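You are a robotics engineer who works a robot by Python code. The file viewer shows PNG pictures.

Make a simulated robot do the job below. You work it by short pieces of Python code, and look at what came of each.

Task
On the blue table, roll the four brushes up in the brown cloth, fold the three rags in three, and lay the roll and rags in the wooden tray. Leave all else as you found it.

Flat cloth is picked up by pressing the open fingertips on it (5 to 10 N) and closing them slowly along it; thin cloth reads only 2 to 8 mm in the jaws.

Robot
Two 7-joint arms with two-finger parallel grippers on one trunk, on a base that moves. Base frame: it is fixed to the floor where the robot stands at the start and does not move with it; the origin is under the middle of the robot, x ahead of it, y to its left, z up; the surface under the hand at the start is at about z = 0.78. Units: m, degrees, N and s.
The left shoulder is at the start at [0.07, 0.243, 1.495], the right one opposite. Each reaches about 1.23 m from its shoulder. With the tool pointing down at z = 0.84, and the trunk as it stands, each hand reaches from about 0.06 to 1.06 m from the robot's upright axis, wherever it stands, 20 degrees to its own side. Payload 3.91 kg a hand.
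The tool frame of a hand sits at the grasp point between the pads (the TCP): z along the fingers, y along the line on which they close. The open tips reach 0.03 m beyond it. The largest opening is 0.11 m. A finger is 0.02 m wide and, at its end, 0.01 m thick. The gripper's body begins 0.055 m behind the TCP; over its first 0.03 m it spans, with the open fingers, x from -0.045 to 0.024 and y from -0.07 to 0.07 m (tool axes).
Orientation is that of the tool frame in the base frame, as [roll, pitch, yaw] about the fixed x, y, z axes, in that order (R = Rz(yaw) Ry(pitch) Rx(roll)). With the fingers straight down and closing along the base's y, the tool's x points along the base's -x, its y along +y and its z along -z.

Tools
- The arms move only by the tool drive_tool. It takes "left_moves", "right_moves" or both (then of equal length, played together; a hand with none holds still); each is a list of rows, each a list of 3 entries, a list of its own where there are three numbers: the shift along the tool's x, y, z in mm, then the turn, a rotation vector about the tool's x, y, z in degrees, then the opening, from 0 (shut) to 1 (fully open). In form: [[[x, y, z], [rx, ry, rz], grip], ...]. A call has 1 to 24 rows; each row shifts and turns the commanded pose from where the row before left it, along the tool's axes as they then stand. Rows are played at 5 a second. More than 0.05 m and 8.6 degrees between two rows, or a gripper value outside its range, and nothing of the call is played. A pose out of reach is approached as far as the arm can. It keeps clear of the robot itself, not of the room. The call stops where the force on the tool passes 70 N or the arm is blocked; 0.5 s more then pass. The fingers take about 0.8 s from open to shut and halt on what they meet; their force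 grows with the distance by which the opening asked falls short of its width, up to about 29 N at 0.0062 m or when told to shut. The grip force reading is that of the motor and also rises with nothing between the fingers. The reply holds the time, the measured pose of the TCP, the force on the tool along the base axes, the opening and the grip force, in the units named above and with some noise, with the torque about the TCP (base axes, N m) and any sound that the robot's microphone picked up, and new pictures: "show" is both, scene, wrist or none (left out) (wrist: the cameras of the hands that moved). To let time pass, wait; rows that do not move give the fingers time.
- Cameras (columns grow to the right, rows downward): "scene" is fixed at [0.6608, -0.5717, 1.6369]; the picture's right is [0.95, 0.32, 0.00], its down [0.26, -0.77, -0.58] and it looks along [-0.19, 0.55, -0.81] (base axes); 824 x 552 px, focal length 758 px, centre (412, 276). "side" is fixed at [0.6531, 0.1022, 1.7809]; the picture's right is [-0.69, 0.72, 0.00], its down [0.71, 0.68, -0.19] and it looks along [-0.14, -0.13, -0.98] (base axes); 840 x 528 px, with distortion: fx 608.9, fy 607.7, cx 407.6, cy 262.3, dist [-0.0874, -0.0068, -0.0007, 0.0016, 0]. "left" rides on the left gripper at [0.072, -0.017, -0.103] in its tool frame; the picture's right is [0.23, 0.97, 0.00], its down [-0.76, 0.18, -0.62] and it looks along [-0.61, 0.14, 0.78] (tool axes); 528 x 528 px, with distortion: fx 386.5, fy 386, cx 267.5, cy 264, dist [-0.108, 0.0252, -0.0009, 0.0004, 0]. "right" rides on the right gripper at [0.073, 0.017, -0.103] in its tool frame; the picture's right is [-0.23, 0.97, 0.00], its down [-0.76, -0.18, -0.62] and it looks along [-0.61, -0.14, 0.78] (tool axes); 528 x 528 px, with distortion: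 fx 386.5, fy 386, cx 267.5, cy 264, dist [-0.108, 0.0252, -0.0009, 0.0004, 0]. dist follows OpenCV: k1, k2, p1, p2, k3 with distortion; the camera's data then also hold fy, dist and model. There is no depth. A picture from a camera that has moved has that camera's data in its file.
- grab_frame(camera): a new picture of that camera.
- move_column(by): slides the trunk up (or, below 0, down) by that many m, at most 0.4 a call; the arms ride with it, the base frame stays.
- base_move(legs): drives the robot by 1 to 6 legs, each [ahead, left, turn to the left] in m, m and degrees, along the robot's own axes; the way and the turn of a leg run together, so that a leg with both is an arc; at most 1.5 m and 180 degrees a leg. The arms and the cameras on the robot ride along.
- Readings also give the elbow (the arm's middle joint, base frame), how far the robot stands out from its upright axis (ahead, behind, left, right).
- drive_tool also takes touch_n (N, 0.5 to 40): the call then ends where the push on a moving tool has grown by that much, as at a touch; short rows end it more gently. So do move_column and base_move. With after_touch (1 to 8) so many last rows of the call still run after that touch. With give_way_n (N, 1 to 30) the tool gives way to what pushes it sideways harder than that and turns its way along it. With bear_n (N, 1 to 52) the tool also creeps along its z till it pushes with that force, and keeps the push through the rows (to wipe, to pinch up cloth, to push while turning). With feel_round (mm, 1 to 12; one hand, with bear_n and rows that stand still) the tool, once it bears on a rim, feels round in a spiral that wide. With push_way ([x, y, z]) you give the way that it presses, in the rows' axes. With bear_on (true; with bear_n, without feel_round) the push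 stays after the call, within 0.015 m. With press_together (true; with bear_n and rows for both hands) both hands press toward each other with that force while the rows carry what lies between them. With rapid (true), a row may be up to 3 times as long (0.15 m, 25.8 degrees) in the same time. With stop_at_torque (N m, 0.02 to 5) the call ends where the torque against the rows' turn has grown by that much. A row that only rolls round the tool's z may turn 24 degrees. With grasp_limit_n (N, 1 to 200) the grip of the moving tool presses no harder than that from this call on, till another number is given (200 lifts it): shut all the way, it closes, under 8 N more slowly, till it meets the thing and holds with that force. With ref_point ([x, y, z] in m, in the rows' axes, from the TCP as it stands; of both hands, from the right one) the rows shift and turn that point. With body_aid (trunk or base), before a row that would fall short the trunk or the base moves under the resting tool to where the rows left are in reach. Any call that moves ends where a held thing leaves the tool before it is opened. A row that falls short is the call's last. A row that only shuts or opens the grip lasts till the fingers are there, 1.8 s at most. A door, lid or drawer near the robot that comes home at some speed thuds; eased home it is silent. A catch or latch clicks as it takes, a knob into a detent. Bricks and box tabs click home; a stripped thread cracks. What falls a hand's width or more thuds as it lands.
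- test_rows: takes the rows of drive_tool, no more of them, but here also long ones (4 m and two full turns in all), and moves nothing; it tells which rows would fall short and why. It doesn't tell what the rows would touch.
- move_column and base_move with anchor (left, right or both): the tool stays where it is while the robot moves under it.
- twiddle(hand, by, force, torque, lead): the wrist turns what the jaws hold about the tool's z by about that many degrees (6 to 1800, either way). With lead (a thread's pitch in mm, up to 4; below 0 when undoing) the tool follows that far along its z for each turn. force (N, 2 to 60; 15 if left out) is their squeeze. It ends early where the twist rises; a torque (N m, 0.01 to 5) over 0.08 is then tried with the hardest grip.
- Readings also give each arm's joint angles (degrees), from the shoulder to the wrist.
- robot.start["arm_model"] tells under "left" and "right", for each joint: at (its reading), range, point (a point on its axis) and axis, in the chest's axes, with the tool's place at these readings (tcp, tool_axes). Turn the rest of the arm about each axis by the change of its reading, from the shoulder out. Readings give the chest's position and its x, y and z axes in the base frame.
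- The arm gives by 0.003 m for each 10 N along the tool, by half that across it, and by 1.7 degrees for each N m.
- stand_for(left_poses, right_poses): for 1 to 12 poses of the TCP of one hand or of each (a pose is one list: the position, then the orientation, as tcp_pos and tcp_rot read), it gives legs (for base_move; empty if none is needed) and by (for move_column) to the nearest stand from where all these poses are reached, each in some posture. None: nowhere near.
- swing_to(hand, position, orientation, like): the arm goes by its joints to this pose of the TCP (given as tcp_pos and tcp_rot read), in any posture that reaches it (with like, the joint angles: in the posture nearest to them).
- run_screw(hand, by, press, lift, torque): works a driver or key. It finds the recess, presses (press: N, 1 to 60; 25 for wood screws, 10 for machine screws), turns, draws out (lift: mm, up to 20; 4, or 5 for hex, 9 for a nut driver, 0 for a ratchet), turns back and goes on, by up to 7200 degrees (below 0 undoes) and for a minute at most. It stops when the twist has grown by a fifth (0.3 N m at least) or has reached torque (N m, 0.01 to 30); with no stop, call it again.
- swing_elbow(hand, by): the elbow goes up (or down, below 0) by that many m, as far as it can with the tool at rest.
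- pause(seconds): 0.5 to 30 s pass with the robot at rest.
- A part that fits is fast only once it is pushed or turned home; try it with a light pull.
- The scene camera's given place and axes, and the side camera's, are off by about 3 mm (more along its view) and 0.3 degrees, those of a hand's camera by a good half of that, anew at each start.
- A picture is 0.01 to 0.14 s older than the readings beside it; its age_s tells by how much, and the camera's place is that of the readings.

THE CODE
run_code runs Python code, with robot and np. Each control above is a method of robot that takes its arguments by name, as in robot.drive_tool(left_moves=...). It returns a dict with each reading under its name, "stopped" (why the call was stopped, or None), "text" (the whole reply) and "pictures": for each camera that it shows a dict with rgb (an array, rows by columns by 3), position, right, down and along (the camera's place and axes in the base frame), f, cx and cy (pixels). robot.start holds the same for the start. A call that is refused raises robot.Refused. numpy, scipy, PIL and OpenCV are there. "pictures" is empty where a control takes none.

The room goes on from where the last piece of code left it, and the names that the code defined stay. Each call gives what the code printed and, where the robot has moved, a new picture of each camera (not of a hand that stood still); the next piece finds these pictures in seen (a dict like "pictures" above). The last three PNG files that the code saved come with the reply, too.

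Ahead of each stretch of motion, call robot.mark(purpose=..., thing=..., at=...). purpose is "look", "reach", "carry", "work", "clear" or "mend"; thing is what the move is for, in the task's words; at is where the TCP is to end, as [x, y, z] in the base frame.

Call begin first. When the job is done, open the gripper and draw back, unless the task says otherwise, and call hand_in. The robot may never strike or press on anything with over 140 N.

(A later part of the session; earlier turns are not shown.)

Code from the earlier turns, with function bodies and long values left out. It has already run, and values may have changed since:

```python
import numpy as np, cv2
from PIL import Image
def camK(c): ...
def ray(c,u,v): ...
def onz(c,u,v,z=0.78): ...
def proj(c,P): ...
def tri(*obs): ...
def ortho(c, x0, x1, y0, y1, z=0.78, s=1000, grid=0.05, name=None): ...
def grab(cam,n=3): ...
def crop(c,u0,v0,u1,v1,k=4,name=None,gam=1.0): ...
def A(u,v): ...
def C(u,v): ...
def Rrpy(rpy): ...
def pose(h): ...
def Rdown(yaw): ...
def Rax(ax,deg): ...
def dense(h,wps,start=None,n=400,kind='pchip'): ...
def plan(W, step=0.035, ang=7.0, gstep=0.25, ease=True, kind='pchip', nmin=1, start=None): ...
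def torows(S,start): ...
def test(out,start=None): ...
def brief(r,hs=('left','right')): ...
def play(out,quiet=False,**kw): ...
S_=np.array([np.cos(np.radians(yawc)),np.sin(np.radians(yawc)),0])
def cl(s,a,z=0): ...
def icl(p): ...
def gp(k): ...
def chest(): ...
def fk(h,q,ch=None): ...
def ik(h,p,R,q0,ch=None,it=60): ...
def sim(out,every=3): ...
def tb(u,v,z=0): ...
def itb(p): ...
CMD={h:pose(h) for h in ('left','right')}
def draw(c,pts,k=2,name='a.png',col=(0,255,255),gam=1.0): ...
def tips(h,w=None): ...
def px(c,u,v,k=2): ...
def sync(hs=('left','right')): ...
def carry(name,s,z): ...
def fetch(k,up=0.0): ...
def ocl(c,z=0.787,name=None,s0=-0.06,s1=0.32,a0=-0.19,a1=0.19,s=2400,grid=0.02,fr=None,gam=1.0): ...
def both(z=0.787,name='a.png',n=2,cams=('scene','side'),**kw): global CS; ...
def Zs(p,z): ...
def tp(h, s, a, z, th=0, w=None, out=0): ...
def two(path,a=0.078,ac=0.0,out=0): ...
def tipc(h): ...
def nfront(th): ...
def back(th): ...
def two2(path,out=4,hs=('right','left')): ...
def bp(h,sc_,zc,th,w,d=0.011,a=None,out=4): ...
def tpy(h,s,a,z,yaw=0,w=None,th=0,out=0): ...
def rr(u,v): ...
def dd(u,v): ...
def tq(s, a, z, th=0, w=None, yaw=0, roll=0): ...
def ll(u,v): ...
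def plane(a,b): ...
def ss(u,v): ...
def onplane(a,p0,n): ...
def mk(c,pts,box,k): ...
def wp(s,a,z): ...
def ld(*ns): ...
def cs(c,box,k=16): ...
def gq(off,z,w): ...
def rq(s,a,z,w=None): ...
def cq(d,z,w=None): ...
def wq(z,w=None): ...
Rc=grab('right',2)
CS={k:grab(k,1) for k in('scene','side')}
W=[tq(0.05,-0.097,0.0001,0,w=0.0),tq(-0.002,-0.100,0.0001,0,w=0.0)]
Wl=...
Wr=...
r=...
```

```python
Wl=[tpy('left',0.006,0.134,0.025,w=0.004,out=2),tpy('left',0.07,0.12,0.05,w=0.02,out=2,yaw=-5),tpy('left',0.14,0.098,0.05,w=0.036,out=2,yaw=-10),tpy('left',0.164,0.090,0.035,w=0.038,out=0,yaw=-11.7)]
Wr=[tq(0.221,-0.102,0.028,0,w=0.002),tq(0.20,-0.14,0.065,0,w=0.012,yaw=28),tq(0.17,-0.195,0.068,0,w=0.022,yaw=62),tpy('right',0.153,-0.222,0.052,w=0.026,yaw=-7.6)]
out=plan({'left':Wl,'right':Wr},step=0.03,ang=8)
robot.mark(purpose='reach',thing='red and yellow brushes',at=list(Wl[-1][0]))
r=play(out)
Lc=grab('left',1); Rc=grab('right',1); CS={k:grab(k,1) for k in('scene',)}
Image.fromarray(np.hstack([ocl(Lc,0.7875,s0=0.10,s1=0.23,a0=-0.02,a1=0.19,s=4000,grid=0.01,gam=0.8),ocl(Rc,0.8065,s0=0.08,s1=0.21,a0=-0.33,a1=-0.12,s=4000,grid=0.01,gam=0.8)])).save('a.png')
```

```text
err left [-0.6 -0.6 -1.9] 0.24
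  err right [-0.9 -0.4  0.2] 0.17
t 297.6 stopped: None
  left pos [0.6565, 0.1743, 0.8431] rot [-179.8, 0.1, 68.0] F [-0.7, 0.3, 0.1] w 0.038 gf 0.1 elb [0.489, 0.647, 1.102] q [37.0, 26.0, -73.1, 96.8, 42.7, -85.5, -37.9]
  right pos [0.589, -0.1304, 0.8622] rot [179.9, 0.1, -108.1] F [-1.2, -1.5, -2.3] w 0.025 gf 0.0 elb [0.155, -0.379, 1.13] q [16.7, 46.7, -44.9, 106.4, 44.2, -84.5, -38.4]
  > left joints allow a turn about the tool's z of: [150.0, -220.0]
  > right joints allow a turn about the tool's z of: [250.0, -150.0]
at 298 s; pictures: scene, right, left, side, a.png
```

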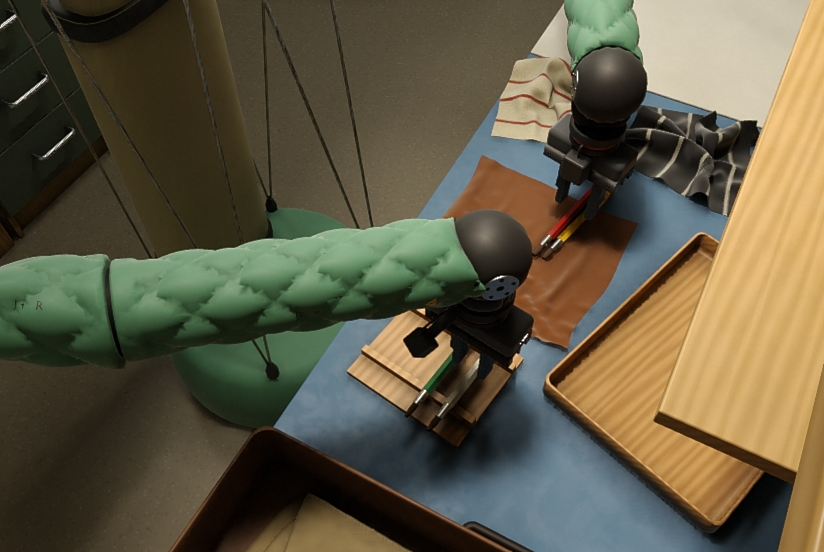

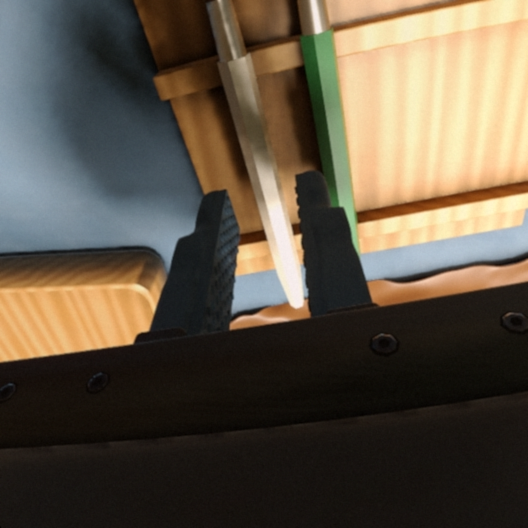

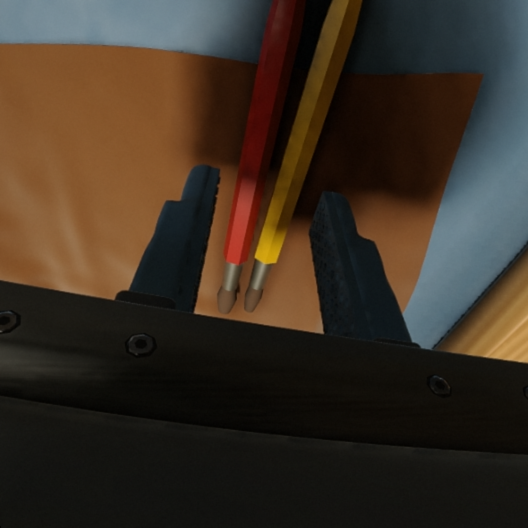

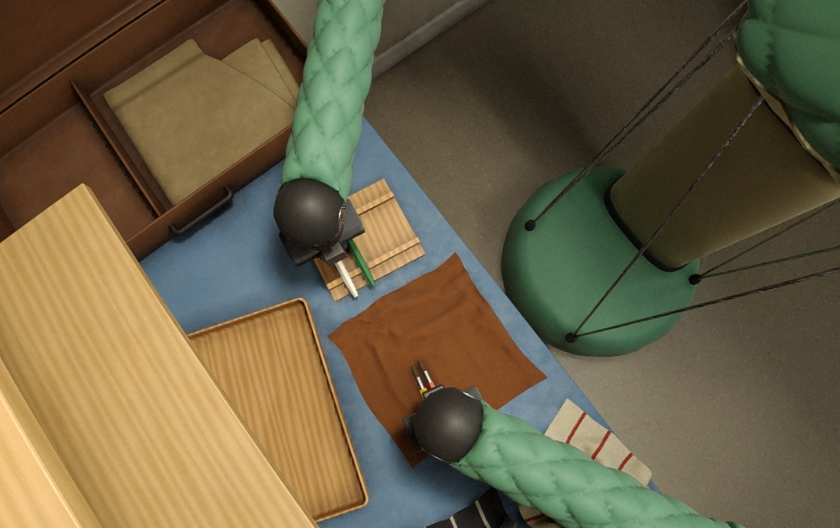

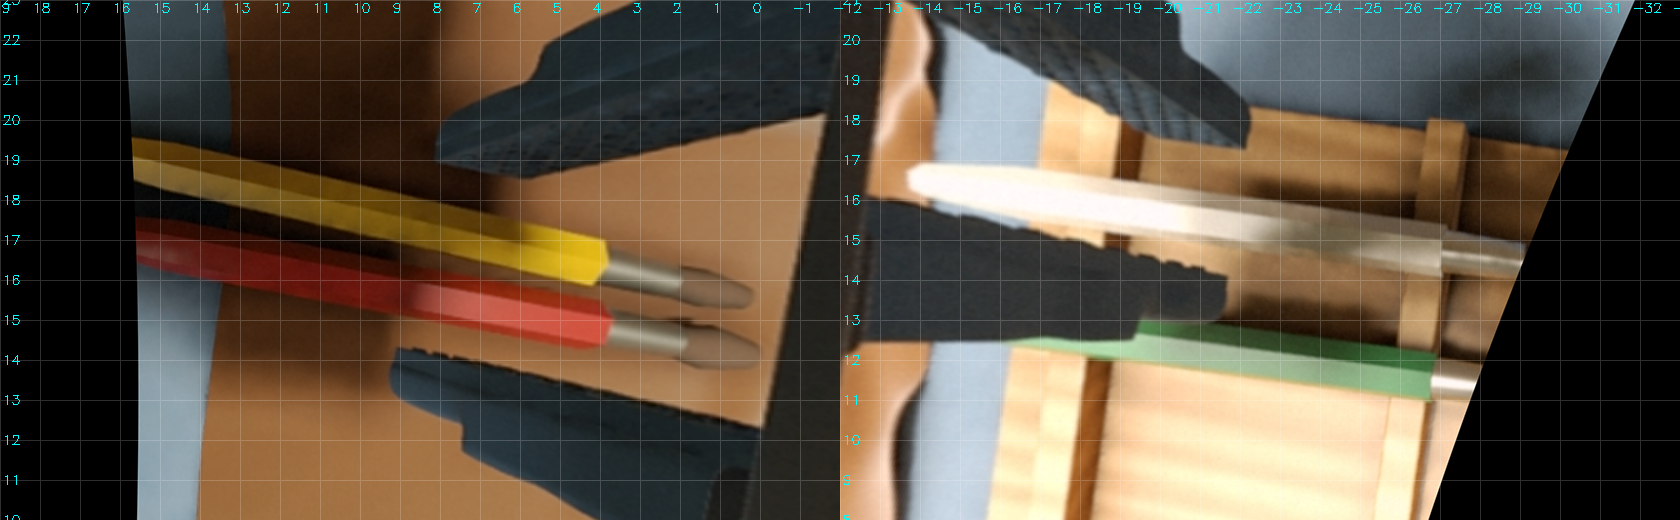

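```python
Wl=[tpy('left',0.166,0.089,0.0042,w=0.035,yaw=-11.7)]
Wr=[tpy('right',0.154,-0.2205,0.023,w=0.022,yaw=-8)]
robot.mark(purpose='reach',thing='brushes',at=list(Wl[-1][0]))
r=play(plan({'left':Wl,'right':Wr},step=0.015),quiet=True)
print(tipc('left'),tipc('right'),r['left_contact_force'])
r=play(plan({'left':[(None,None,0.018)],'right':[(None,None,0.0)]},ease=False,nmin=7),grasp_limit_n=7)
```

```text
[0.1655 0.0881 0.0024] [ 0.1529 -0.2217  0.023 ] [-0.6, 0.0, 0.4]
  err left [-1.  -1.  -1.5] 0.25
  err right [-0.7 -0.1  0.2] 0.3
t 310.6 stopped: None
  left pos [0.6578, 0.1726, 0.8127] rot [179.8, 0.1, 68.0] F [-0.2, 0.1, 0.9] w 0.0251 gf 5.4 elb [0.486, 0.6409, 1.097] q [36.5, 25.1, -74.4, 93.6, 41.6, -82.4, -38.5]
  right pos [0.5905, -0.1288, 0.8332] rot [179.9, -0.2, -108.6] F [-1.2, -1.6, -0.8] w 0.0125 gf 5.4 elb [0.156, -0.369, 1.12] q [16.3, 45.3, -45.8, 103.4, 42.6, -82.5, -38.8]
  > left joints allow a turn about the tool's z of: [150.0, -220.0]
  > right joints allow a turn about the tool's z of: [240.0, -150.0]
at 311 s; pictures: scene, right, left, side
```

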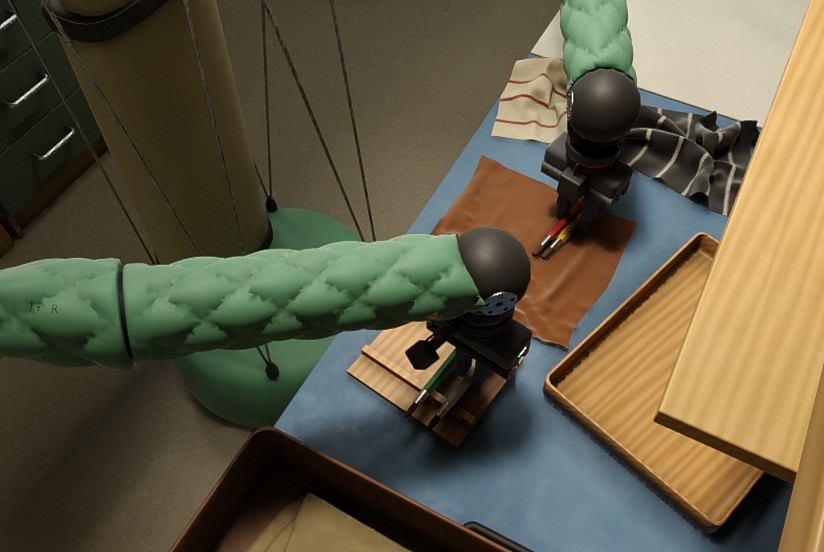

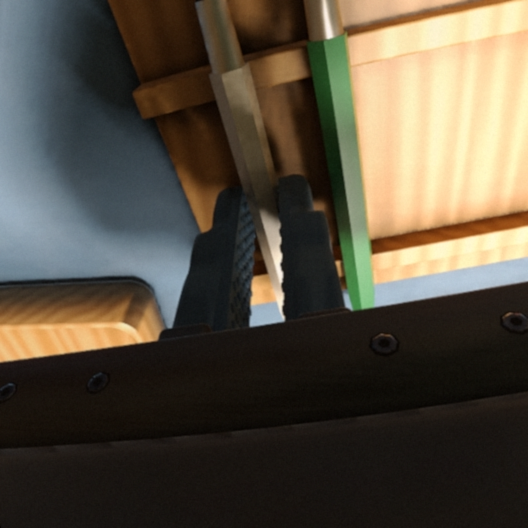

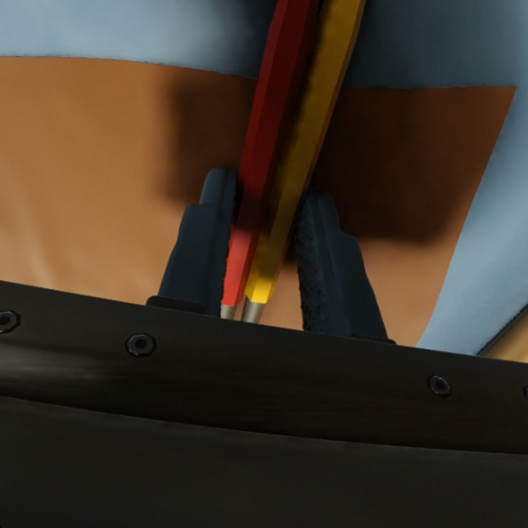

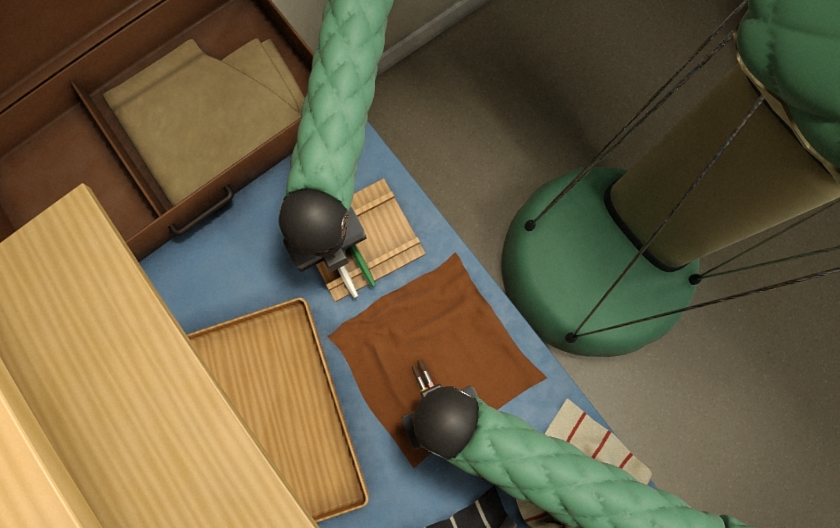

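```python
sync()
Wl=[tpy('left',0.166,0.084,0.013,yaw=-11),tpy('left',0.171,0.02,0.014,yaw=-1),tpy('left',0.1715,0.012,0.0035,yaw=0)]
robot.mark(purpose='carry',thing='red and yellow brushes',at=list(Wl[-1][0]))
r=play(plan({'left':Wl},step=0.018))
Lc=grab('left',1)
ocl(Lc,0.7875,'a.png',s0=0.10,s1=0.26,a0=-0.12,a1=0.15,s=4000,grid=0.01,gam=0.8);
```

```text
err left [ 0.4  0.4 -0.4] 0.36
t 313.3 stopped: None
  left pos [0.6507, 0.0972, 0.8131] rot [180.0, -0.3, 79.8] F [-0.1, -0.4, 1.3] w 0.0252 gf 6.4 elb [0.483, 0.569, 1.075] q [35.7, 17.2, -72.7, 88.6, 38.7, -85.6, -26.4]
  > left joints allow a turn about the tool's z of: [160.0, -180.0]
at 314 s; pictures: scene, left, side, a.png
```

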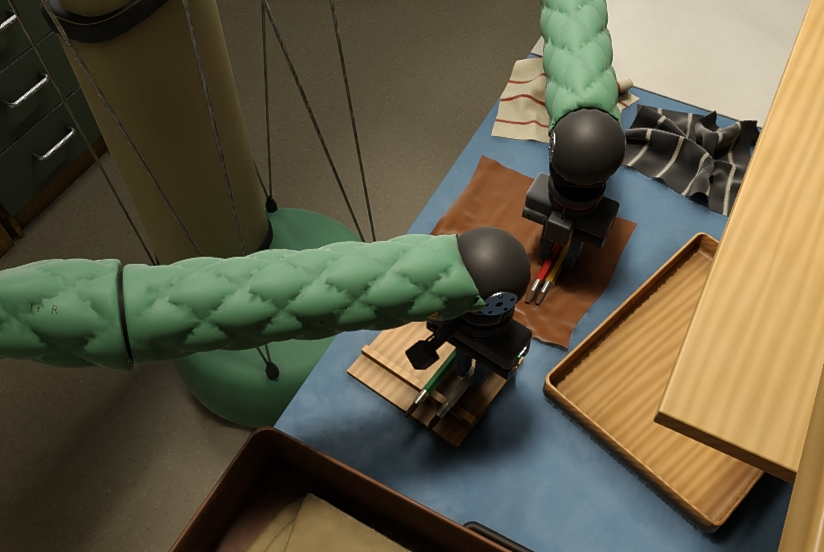

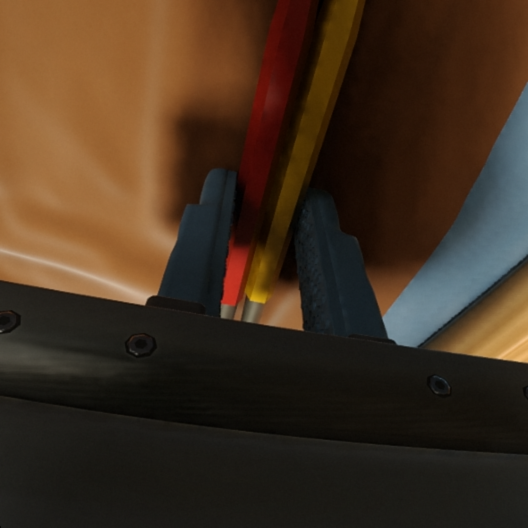

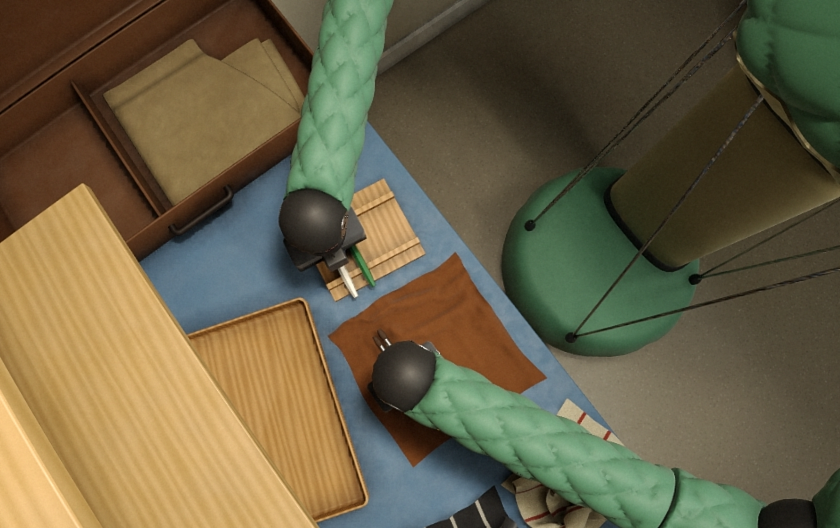

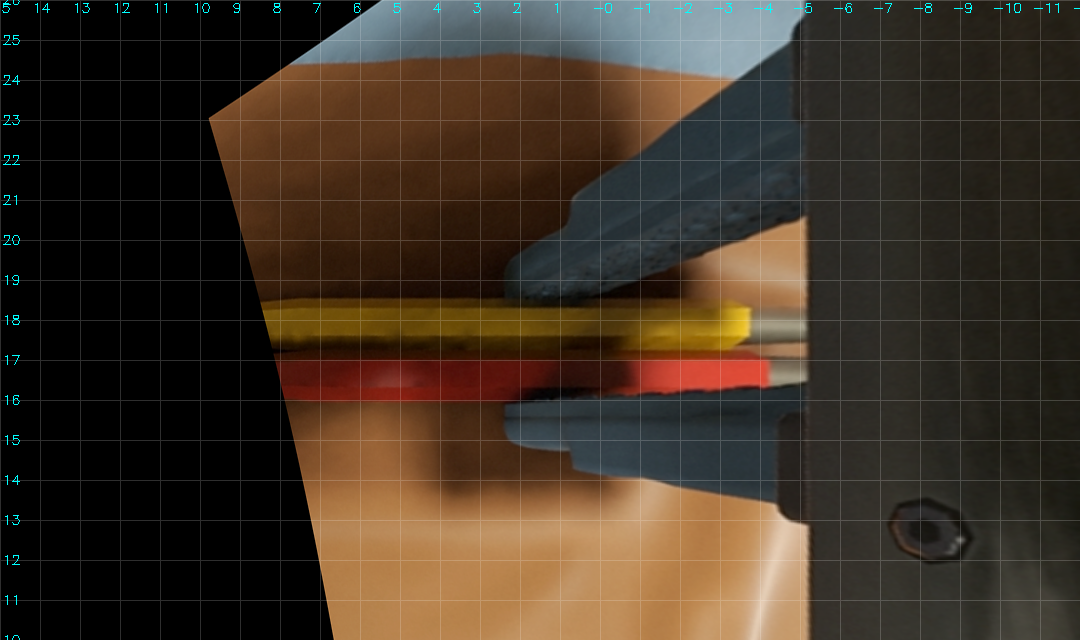

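```python
robot.mark(purpose='clear',thing='red and yellow brushes',at=list(tpy('left',0.1715,0.012,0.04)[0]))
r=play(plan({'left':[tpy('left',0.1715,0.012,0.004,w=0.0305)]},ease=False,nmin=3),quiet=True)
Wl=[tpy('left',0.1715,0.013,0.028,w=0.031),tpy('left',0.20,0.08,0.055,w=0.033,out=4),tpy('left',0.228,0.125,0.055,w=0.035,out=8),tpy('left',0.235,0.13,0.05,w=0.035,out=8)]
Wr=[tpy('right',0.154,-0.215,0.05,yaw=-7.5),tpy('right',0.153,-0.12,0.06,yaw=-4),tpy('right',0.151,0.004,0.036,yaw=0),tpy('right',0.1515,0.012,0.0135,yaw=0)]
robot.mark(purpose='carry',thing='white brush',at=list(Wr[-1][0]))
r=play(plan({'left':Wl,'right':Wr},step=0.028))
Rc=grab('right',1)
ocl(Rc,0.79,'a.png',s0=0.10,s1=0.22,a0=-0.12,a1=0.12,s=4000,grid=0.01,gam=0.8);
```

```text
err left [ 0.3  0.7 -0.7] 0.34
  err right [-0.4 -0.8  1.2] 0.55
t 318.5 stopped: None
  left pos [0.7352, 0.2062, 0.859] rot [-179.9, 7.7, 79.5] F [-0.6, 0.0, 0.2] w 0.0342 gf 0.0 elb [0.489, 0.667, 1.11] q [36.7, 27.9, -65.0, 92.2, 48.9, -80.2, -37.2]
  right pos [0.6303, 0.0997, 0.8247] rot [-179.8, 0.5, -100.3] F [-1.3, -1.5, -2.4] w 0.0125 gf 5.2 elb [0.253, -0.238, 1.049] q [23.0, 27.4, -56.3, 99.6, 33.8, -89.4, -34.8]
  > left joints allow a turn about the tool's z of: [150.0, -240.0]
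  > right joints allow a turn about the tool's z of: [170.0, -160.0]
at 319 s; pictures: scene, right, left, side, a.png
```

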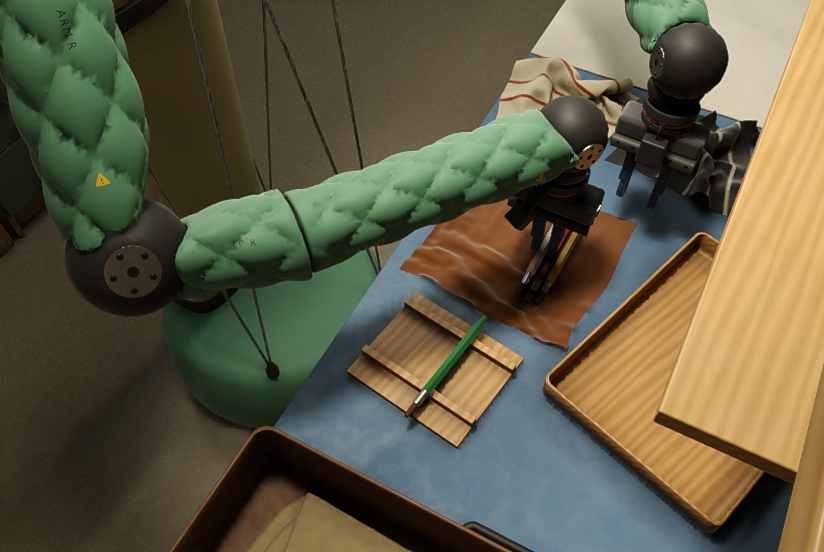

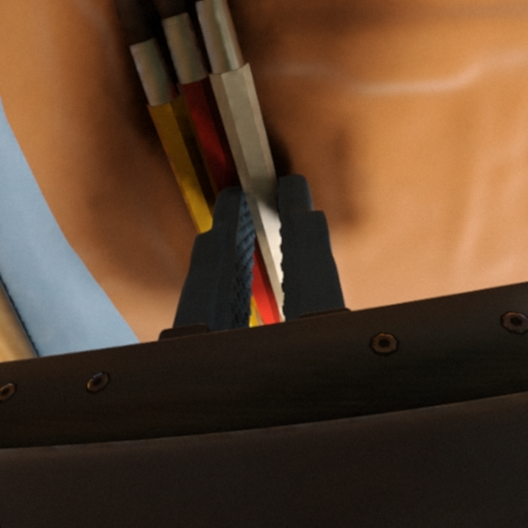

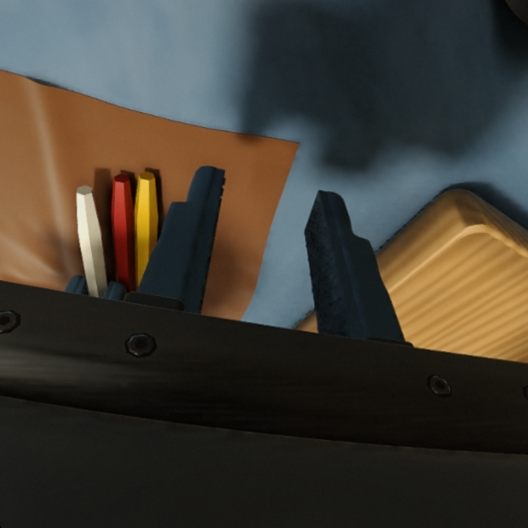

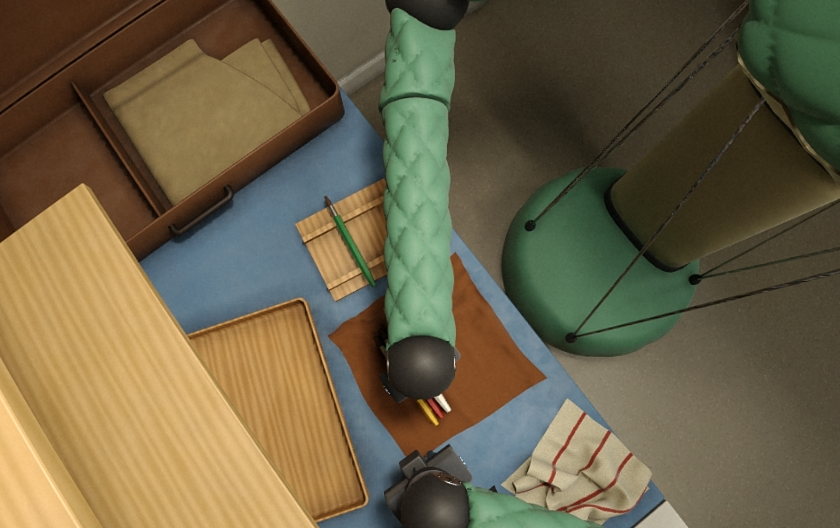

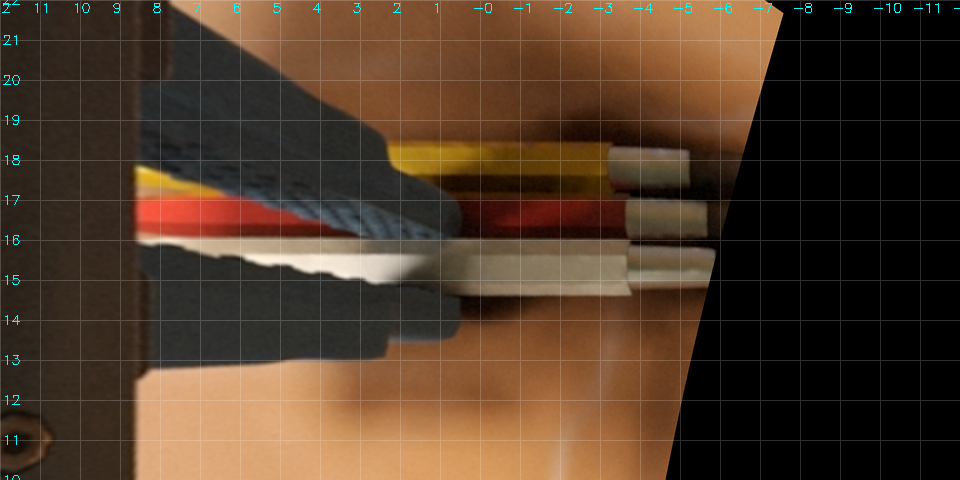

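```python
robot.mark(purpose='clear',thing='white brush',at=list(tpy('right',0.1515,0.012,0.04)[0]))
r=play(plan({'right':[(None,None,0.019)]},ease=False,nmin=2),quiet=True)
Wr=[tpy('right',0.151,0.010,0.036,w=0.021),tpy('right',0.137,-0.10,0.062,yaw=-4,w=0.026),tpy('right',0.1235,-0.213,0.048,yaw=-7,w=0.026),tpy('right',0.1228,-0.2175,0.023,yaw=-7.2,w=0.024)]
robot.mark(purpose='reach',thing='green brush',at=list(Wr[-1][0]))
r=play(plan({'right':Wr},step=0.03))
r=play(plan({'right':[(None,None,0.0)]},ease=False,gstep=1),grasp_limit_n=10)
CS={k:grab(k,1) for k in('scene','side')}; Lc=grab('left',1)
Image.fromarray(np.hstack([ocl(c,0.7875,s0=0.10,s1=0.26,a0=-0.12,a1=0.14,s=3500,grid=0.01,gam=0.8) for c in (CS['side'],Lc)])).save('a.png')
```

```text
err right [-0.3 -1.3 -0.1] 0.2
t 322.7 stopped: None
  right pos [0.5607, -0.1214, 0.8329] rot [-180.0, 0.0, -107.4] F [-1.1, -1.5, -1.9] w 0.0248 gf 0.0 elb [0.137, -0.379, 1.1261] q [14.1, 47.1, -46.4, 106.8, 42.0, -81.5, -37.6]
  > right joints allow a turn about the tool's z of: [240.0, -150.0]
  err right [-0.5 -1.6 -0. ] 0.41
t 324.0 stopped: None
  right pos [0.5605, -0.1217, 0.833] rot [-179.7, 0.2, -107.4] F [-0.5, -1.6, -0.8] w 0.0121 gf 9.7 elb [0.136, -0.379, 1.127] q [13.9, 47.3, -46.3, 106.9, 41.8, -81.2, -37.6]
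  > right joints allow a turn about the tool's z of: [240.0, -150.0]
at 324 s; pictures: scene, right, side, a.png
```

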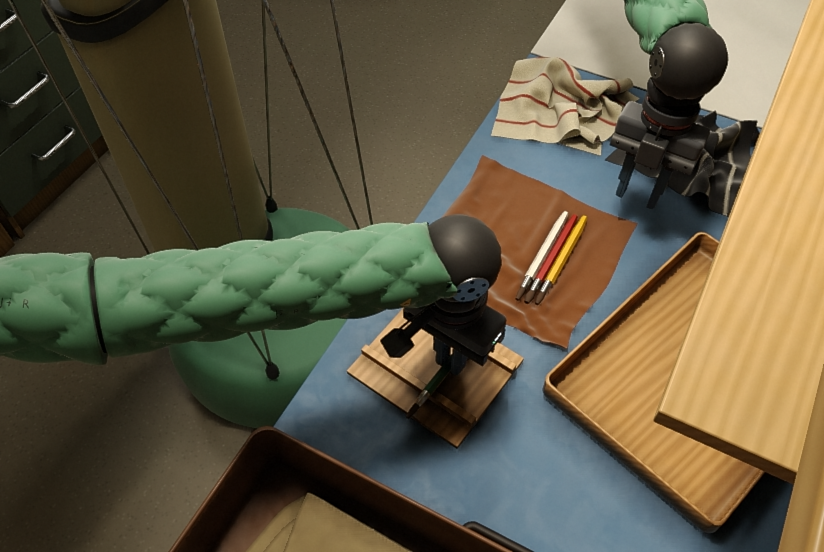

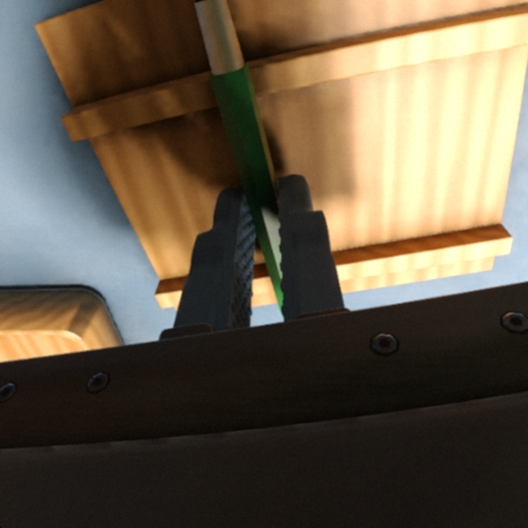

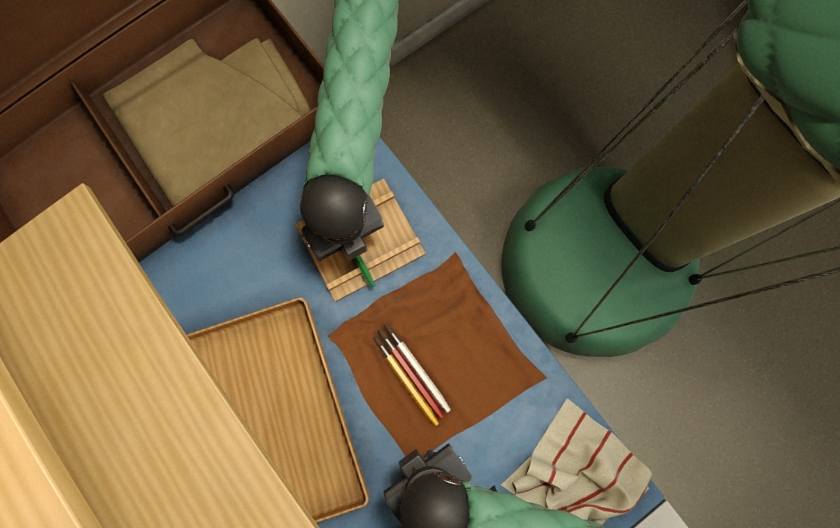

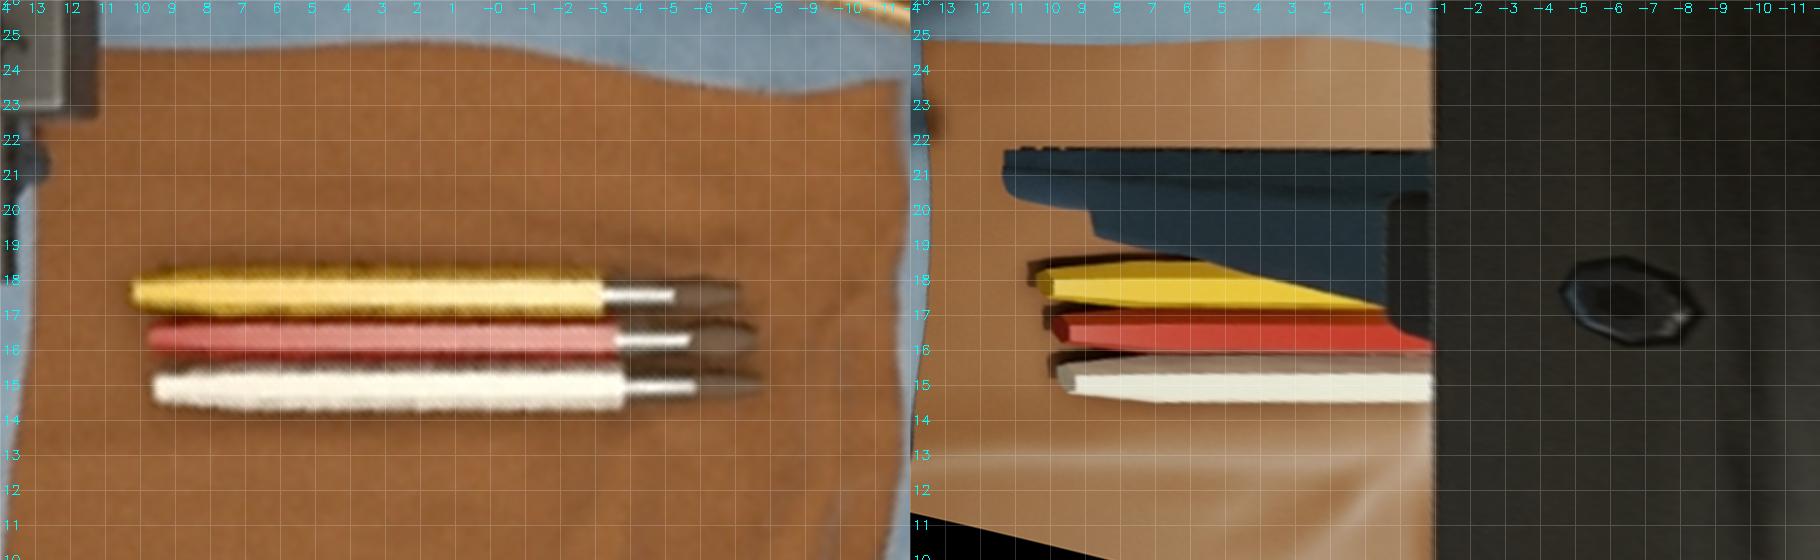

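```python
Wr=[tpy('right',0.123,-0.212,0.048,yaw=-7),tpy('right',0.13,-0.11,0.058,yaw=-3.5),tpy('right',0.137,0.003,0.036,yaw=0),tpy('right',0.1383,0.011,0.0128,yaw=0)]
robot.mark(purpose='carry',thing='green brush',at=list(Wr[-1][0]))
r=play(plan({'right':Wr},step=0.028)); print(tipc('right'))
r=play(plan({'right':[(None,None,0.019)]},ease=False,nmin=2),quiet=True)
Wr=[tpy('right',0.138,0.009,0.036,w=0.021),tpy('right',0.19,-0.04,0.055,w=0.032,out=2),tpy('right',0.232,-0.072,0.04,w=0.035,out=4)]
robot.mark(purpose='reach',thing='brown cloth',at=list(Wr[-1][0]))
r=play(plan({'right':Wr},step=0.028))
CS={k:grab(k,1) for k in('scene','side')}; Lc=grab('left',1); Rc=grab('right',1)
Image.fromarray(np.hstack([ocl(c,0.784,s0=0.10,s1=0.30,a0=-0.14,a1=0.15,s=3300,grid=0.01,gam=0.8) for c in (Lc,Rc)])).save('a.png')
```

```text
err right [-0.5 -0.2  0.3] 0.33
t 326.7 stopped: None
  right pos [0.617, 0.1017, 0.8231] rot [179.9, 0.3, -100.5] F [-1.4, -1.3, -2.3] w 0.012 gf 9.8 elb [0.243, -0.238, 1.046] q [21.8, 27.6, -56.1, 100.8, 33.1, -90.0, -34.3]
  > right joints allow a turn about the tool's z of: [170.0, -180.0]
[0.1378 0.0109 0.0131]
  err right [-0.4 -0.3  0.4] 0.22
t 329.8 stopped: None
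  right pos [0.6939, 0.0009, 0.8503] rot [-179.8, 4.1, -100.4] F [-1.3, -1.6, -2.2] w 0.0345 gf 0.2 elb [0.263, -0.281, 1.081] q [26.0, 32.1, -50.2, 95.5, 42.3, -85.9, -44.2]
  > right joints allow a turn about the tool's z of: [210.0, -140.0]
at 330 s; pictures: scene, right, side, a.png
```

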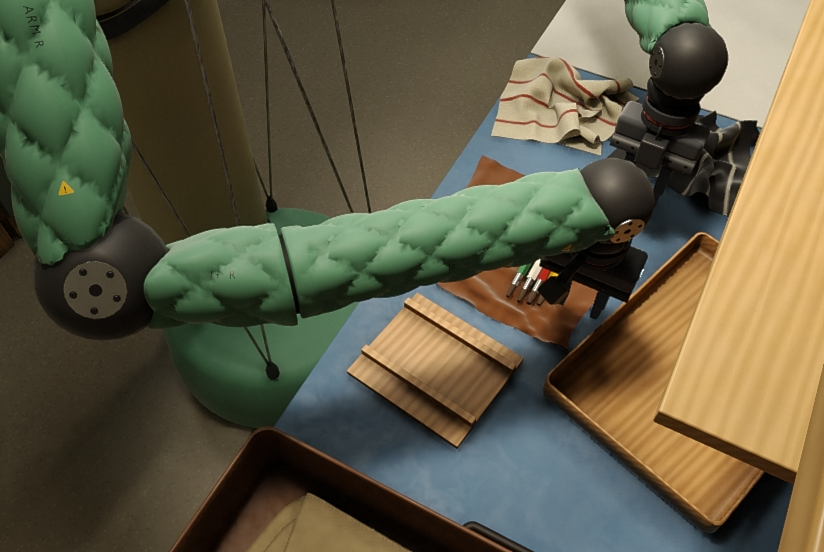

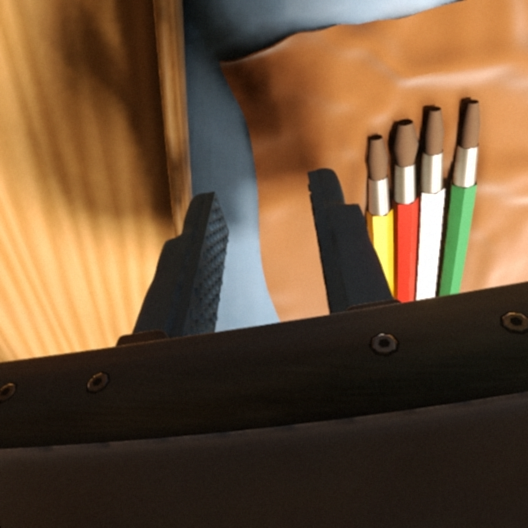

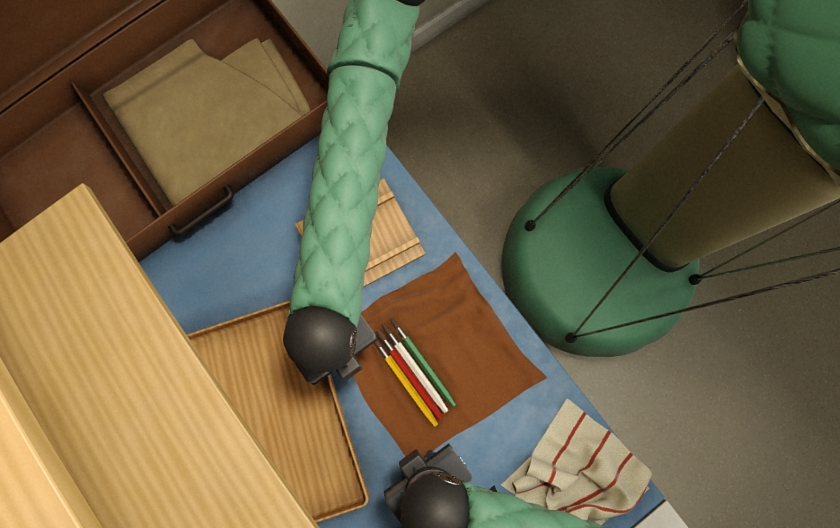

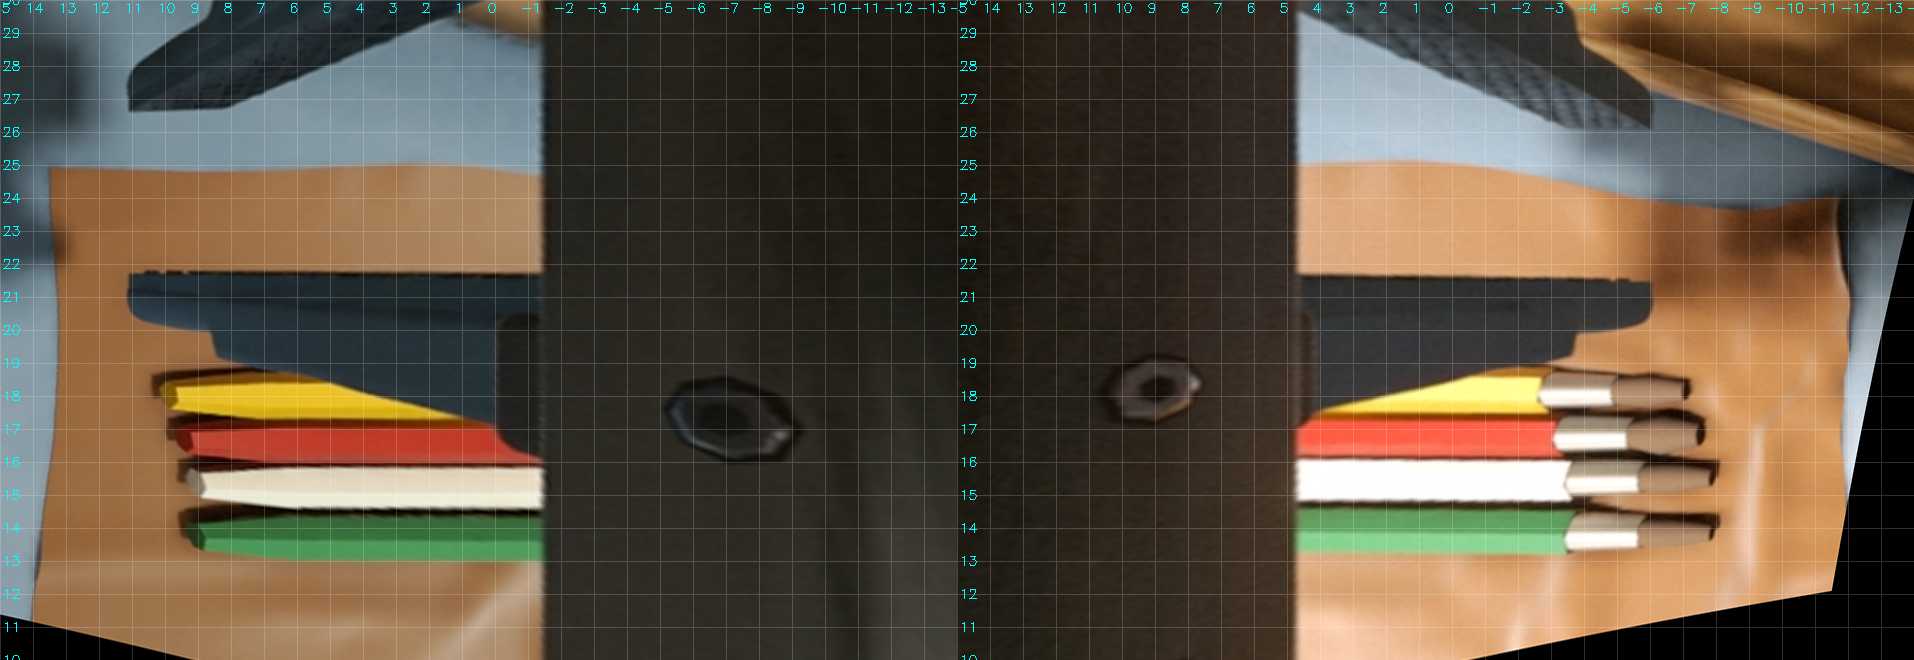

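```python
AH={'right':-0.062,'left':0.082}; SH={'right':0.232,'left':0.2425}
def far(ds,z,th,w,out=2,dsr=0): return {h:tp(h,SH[h]+ds+(dsr if h=='right' else 0),AH[h],z,th,w,out) for h in AH}
def seq(*D): return {h:[d[h] for d in D] for h in D[0]}
W=seq(far(0,0.022,0,0.031),far(0,0.0028,0,0.030))
robot.mark(purpose='reach',thing='brown cloth',at=list(W['right'][-1][0]))
r=play(plan(W,step=0.018),grasp_limit_n=24)
sync()
W={h:[(CMD[h][0]-0.011*S_,None,0.0)] for h in AH}
robot.mark(purpose='work',thing='brown cloth',at=list(W['right'][-1][0]))
r=play(plan(W,ease=False,nmin=8),bear_n=6)
print(tipc('left'),tipc('right'))
```

```text
err right [ 0.1 -0.9  0.2] 0.22
  err left [ 0.3 -0.2 -0.8] 0.38
t 331.6 stopped: None
  right pos [0.6964, 0.0112, 0.813] rot [-180.0, 2.2, -100.3] F [-1.3, -1.8, -2.2] w 0.0304 gf 0.0 elb [0.269, -0.263, 1.071] q [26.0, 29.8, -52.2, 91.3, 39.6, -84.3, -44.3]
  left pos [0.7333, 0.1537, 0.812] rot [-179.8, 1.7, 79.5] F [-0.8, 0.0, 0.2] w 0.0312 gf 0.0 elb [0.5, 0.5991, 1.095] q [37.8, 20.7, -68.9, 83.8, 43.4, -81.6, -35.1]
  > left joints allow a turn about the tool's z of: [150.0, -210.0]
  > right joints allow a turn about the tool's z of: [200.0, -140.0]
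  err right [ 1.  -0.1 -1.8] 0.1
  err left [ 0.2 -0.3 -1.2] 0.14
t 333.7 stopped: None
  right pos [0.6866, 0.0131, 0.8112] rot [-179.9, 2.2, -100.3] F [0.7, -1.2, 6.0] w 0.0018 gf 29.2 elb [0.263, -0.265, 1.07] q [25.3, 30.2, -52.3, 92.3, 39.2, -84.1, -43.8]
  left pos [0.7227, 0.1554, 0.8108] rot [-179.7, 1.7, 79.4] F [0.7, -0.7, 6.2] w 0.0018 gf 27.1 elb [0.495, 0.603, 1.093] q [37.3, 21.0, -69.1, 84.8, 43.1, -81.8, -34.6]
  > left joints allow a turn about the tool's z of: [150.0, -210.0]
  > right joints allow a turn about the tool's z of: [200.0, -140.0]
[0.2319 0.0818 0.0008] [ 0.2223 -0.0627  0.0012]
at 334 s; pictures: scene, right, left, side
```

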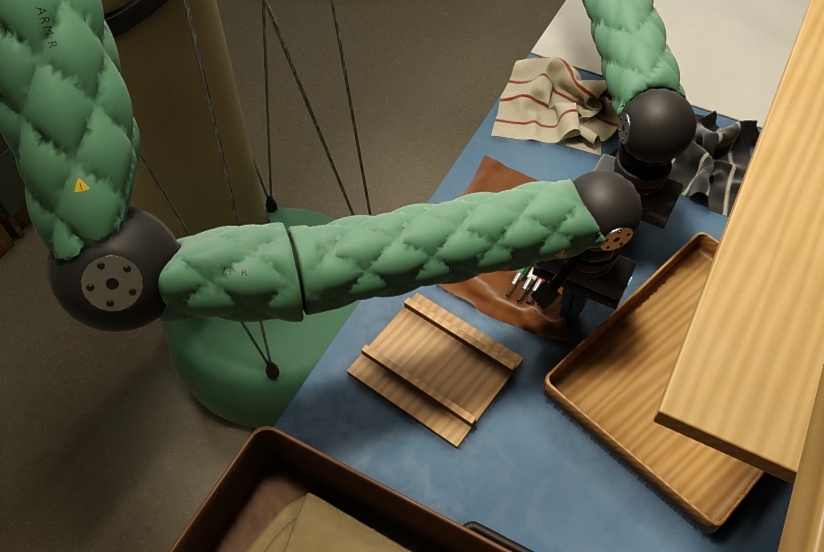

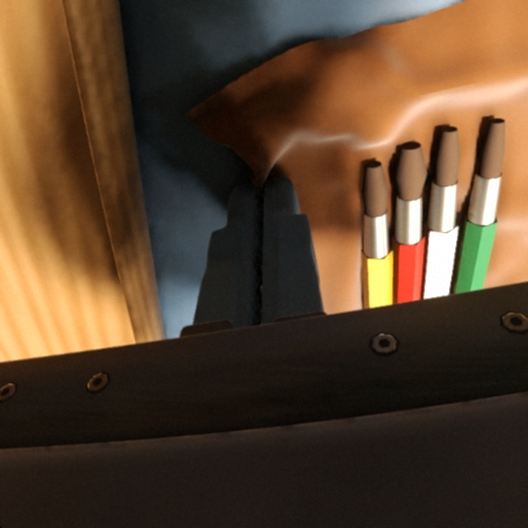

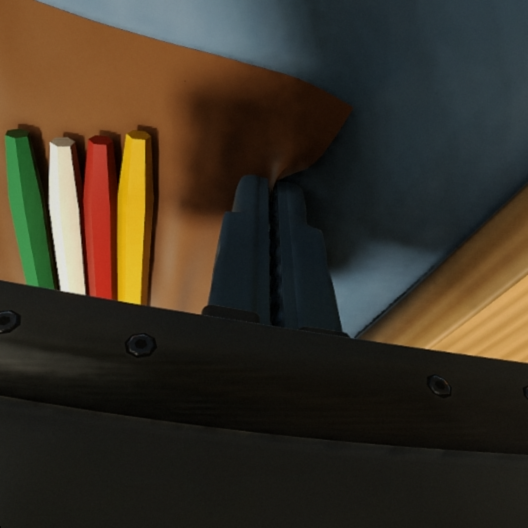

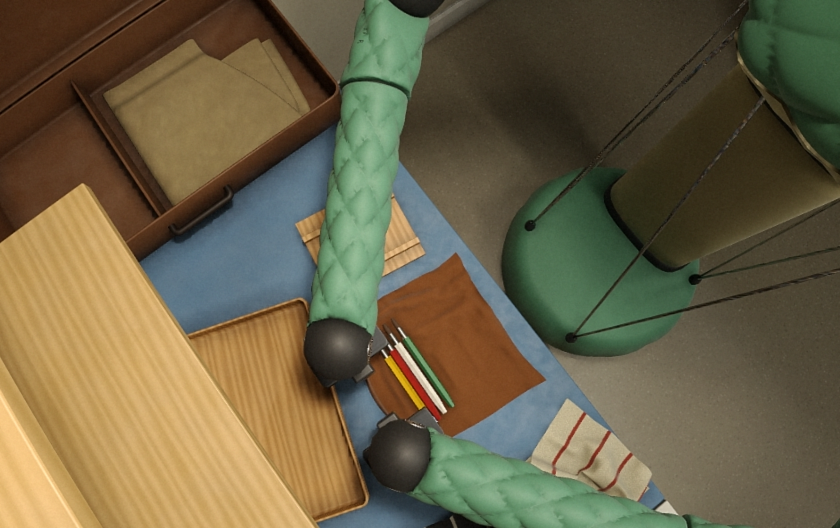

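```python
def P2(L,R_,th,w=None,out=2): return {'left':tp('left',L[0],AH['left'],L[1],th,w,out),'right':tp('right',R_[0],AH['right'],R_[1],th,w,out)}
W=seq(P2((0.217,0.030),(0.210,0.026),-10),P2((0.188,0.044),(0.186,0.038),-24),P2((0.163,0.036),(0.165,0.032),-37),P2((0.151,0.027),(0.157,0.026),-45))
out=plan(W,step=0.012,ang=5); test(out)
robot.mark(purpose='work',thing='brown cloth',at=list(W['right'][-1][0]))
r=play(out)
```

```text
every row is in reach
  err left [-0.8 -0.2 -2.7] 0.18
  err right [-1.4  0.4 -3.8] 0.22
t 336.6 stopped: None
  left pos [0.6214, 0.1741, 0.8255] rot [135.1, 1.5, 78.3] F [-0.3, 0.6, 0.0] w 0.0018 gf 27.2 elb [0.396, 0.69, 1.055] q [24.6, 29.2, -77.1, 105.2, -14.1, -69.9, -8.3]
  right pos [0.6003, 0.0299, 0.8234] rot [-135.1, 1.4, -98.8] F [-0.5, -2.1, -1.2] w 0.0018 gf 28.6 elb [0.111, -0.296, 1.052] q [7.6, 36.9, -54.5, 109.7, -14.3, -60.1, -20.4]
  > left joints allow a turn about the tool's z of: [220.0, -170.0]
  > right joints allow a turn about the tool's z of: [140.0, -220.0]
at 337 s; pictures: scene, right, left, side
```

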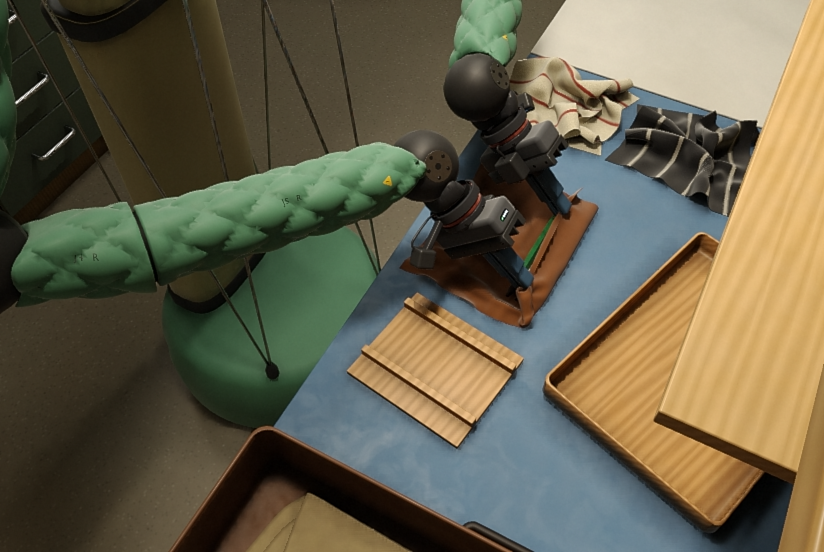

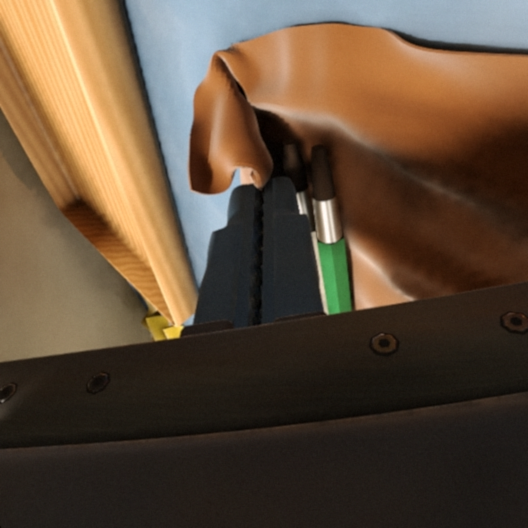

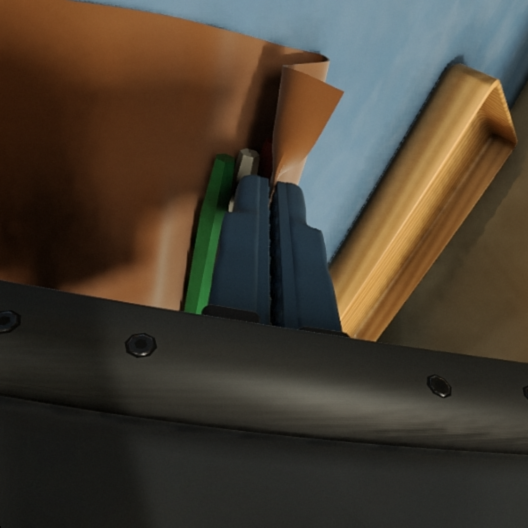

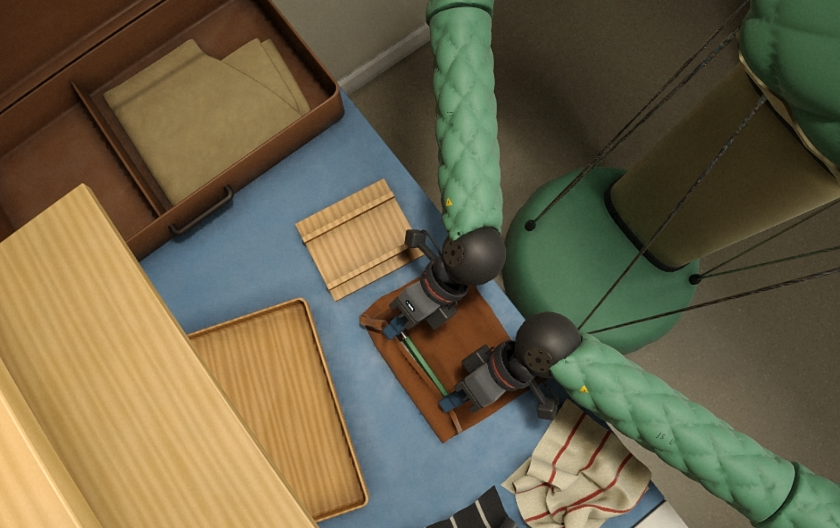

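```python
print(tipc('left'),tipc('right'))
both(0.793,'a.png',n=2,s0=0.06,s1=0.24,a0=-0.14,a1=0.15,s=3300,grid=0.01,gam=0.8)
```

```text
[0.1502 0.0817 0.0243] [ 0.1555 -0.0618  0.0222]
at 337 s; pictures: a.png
```

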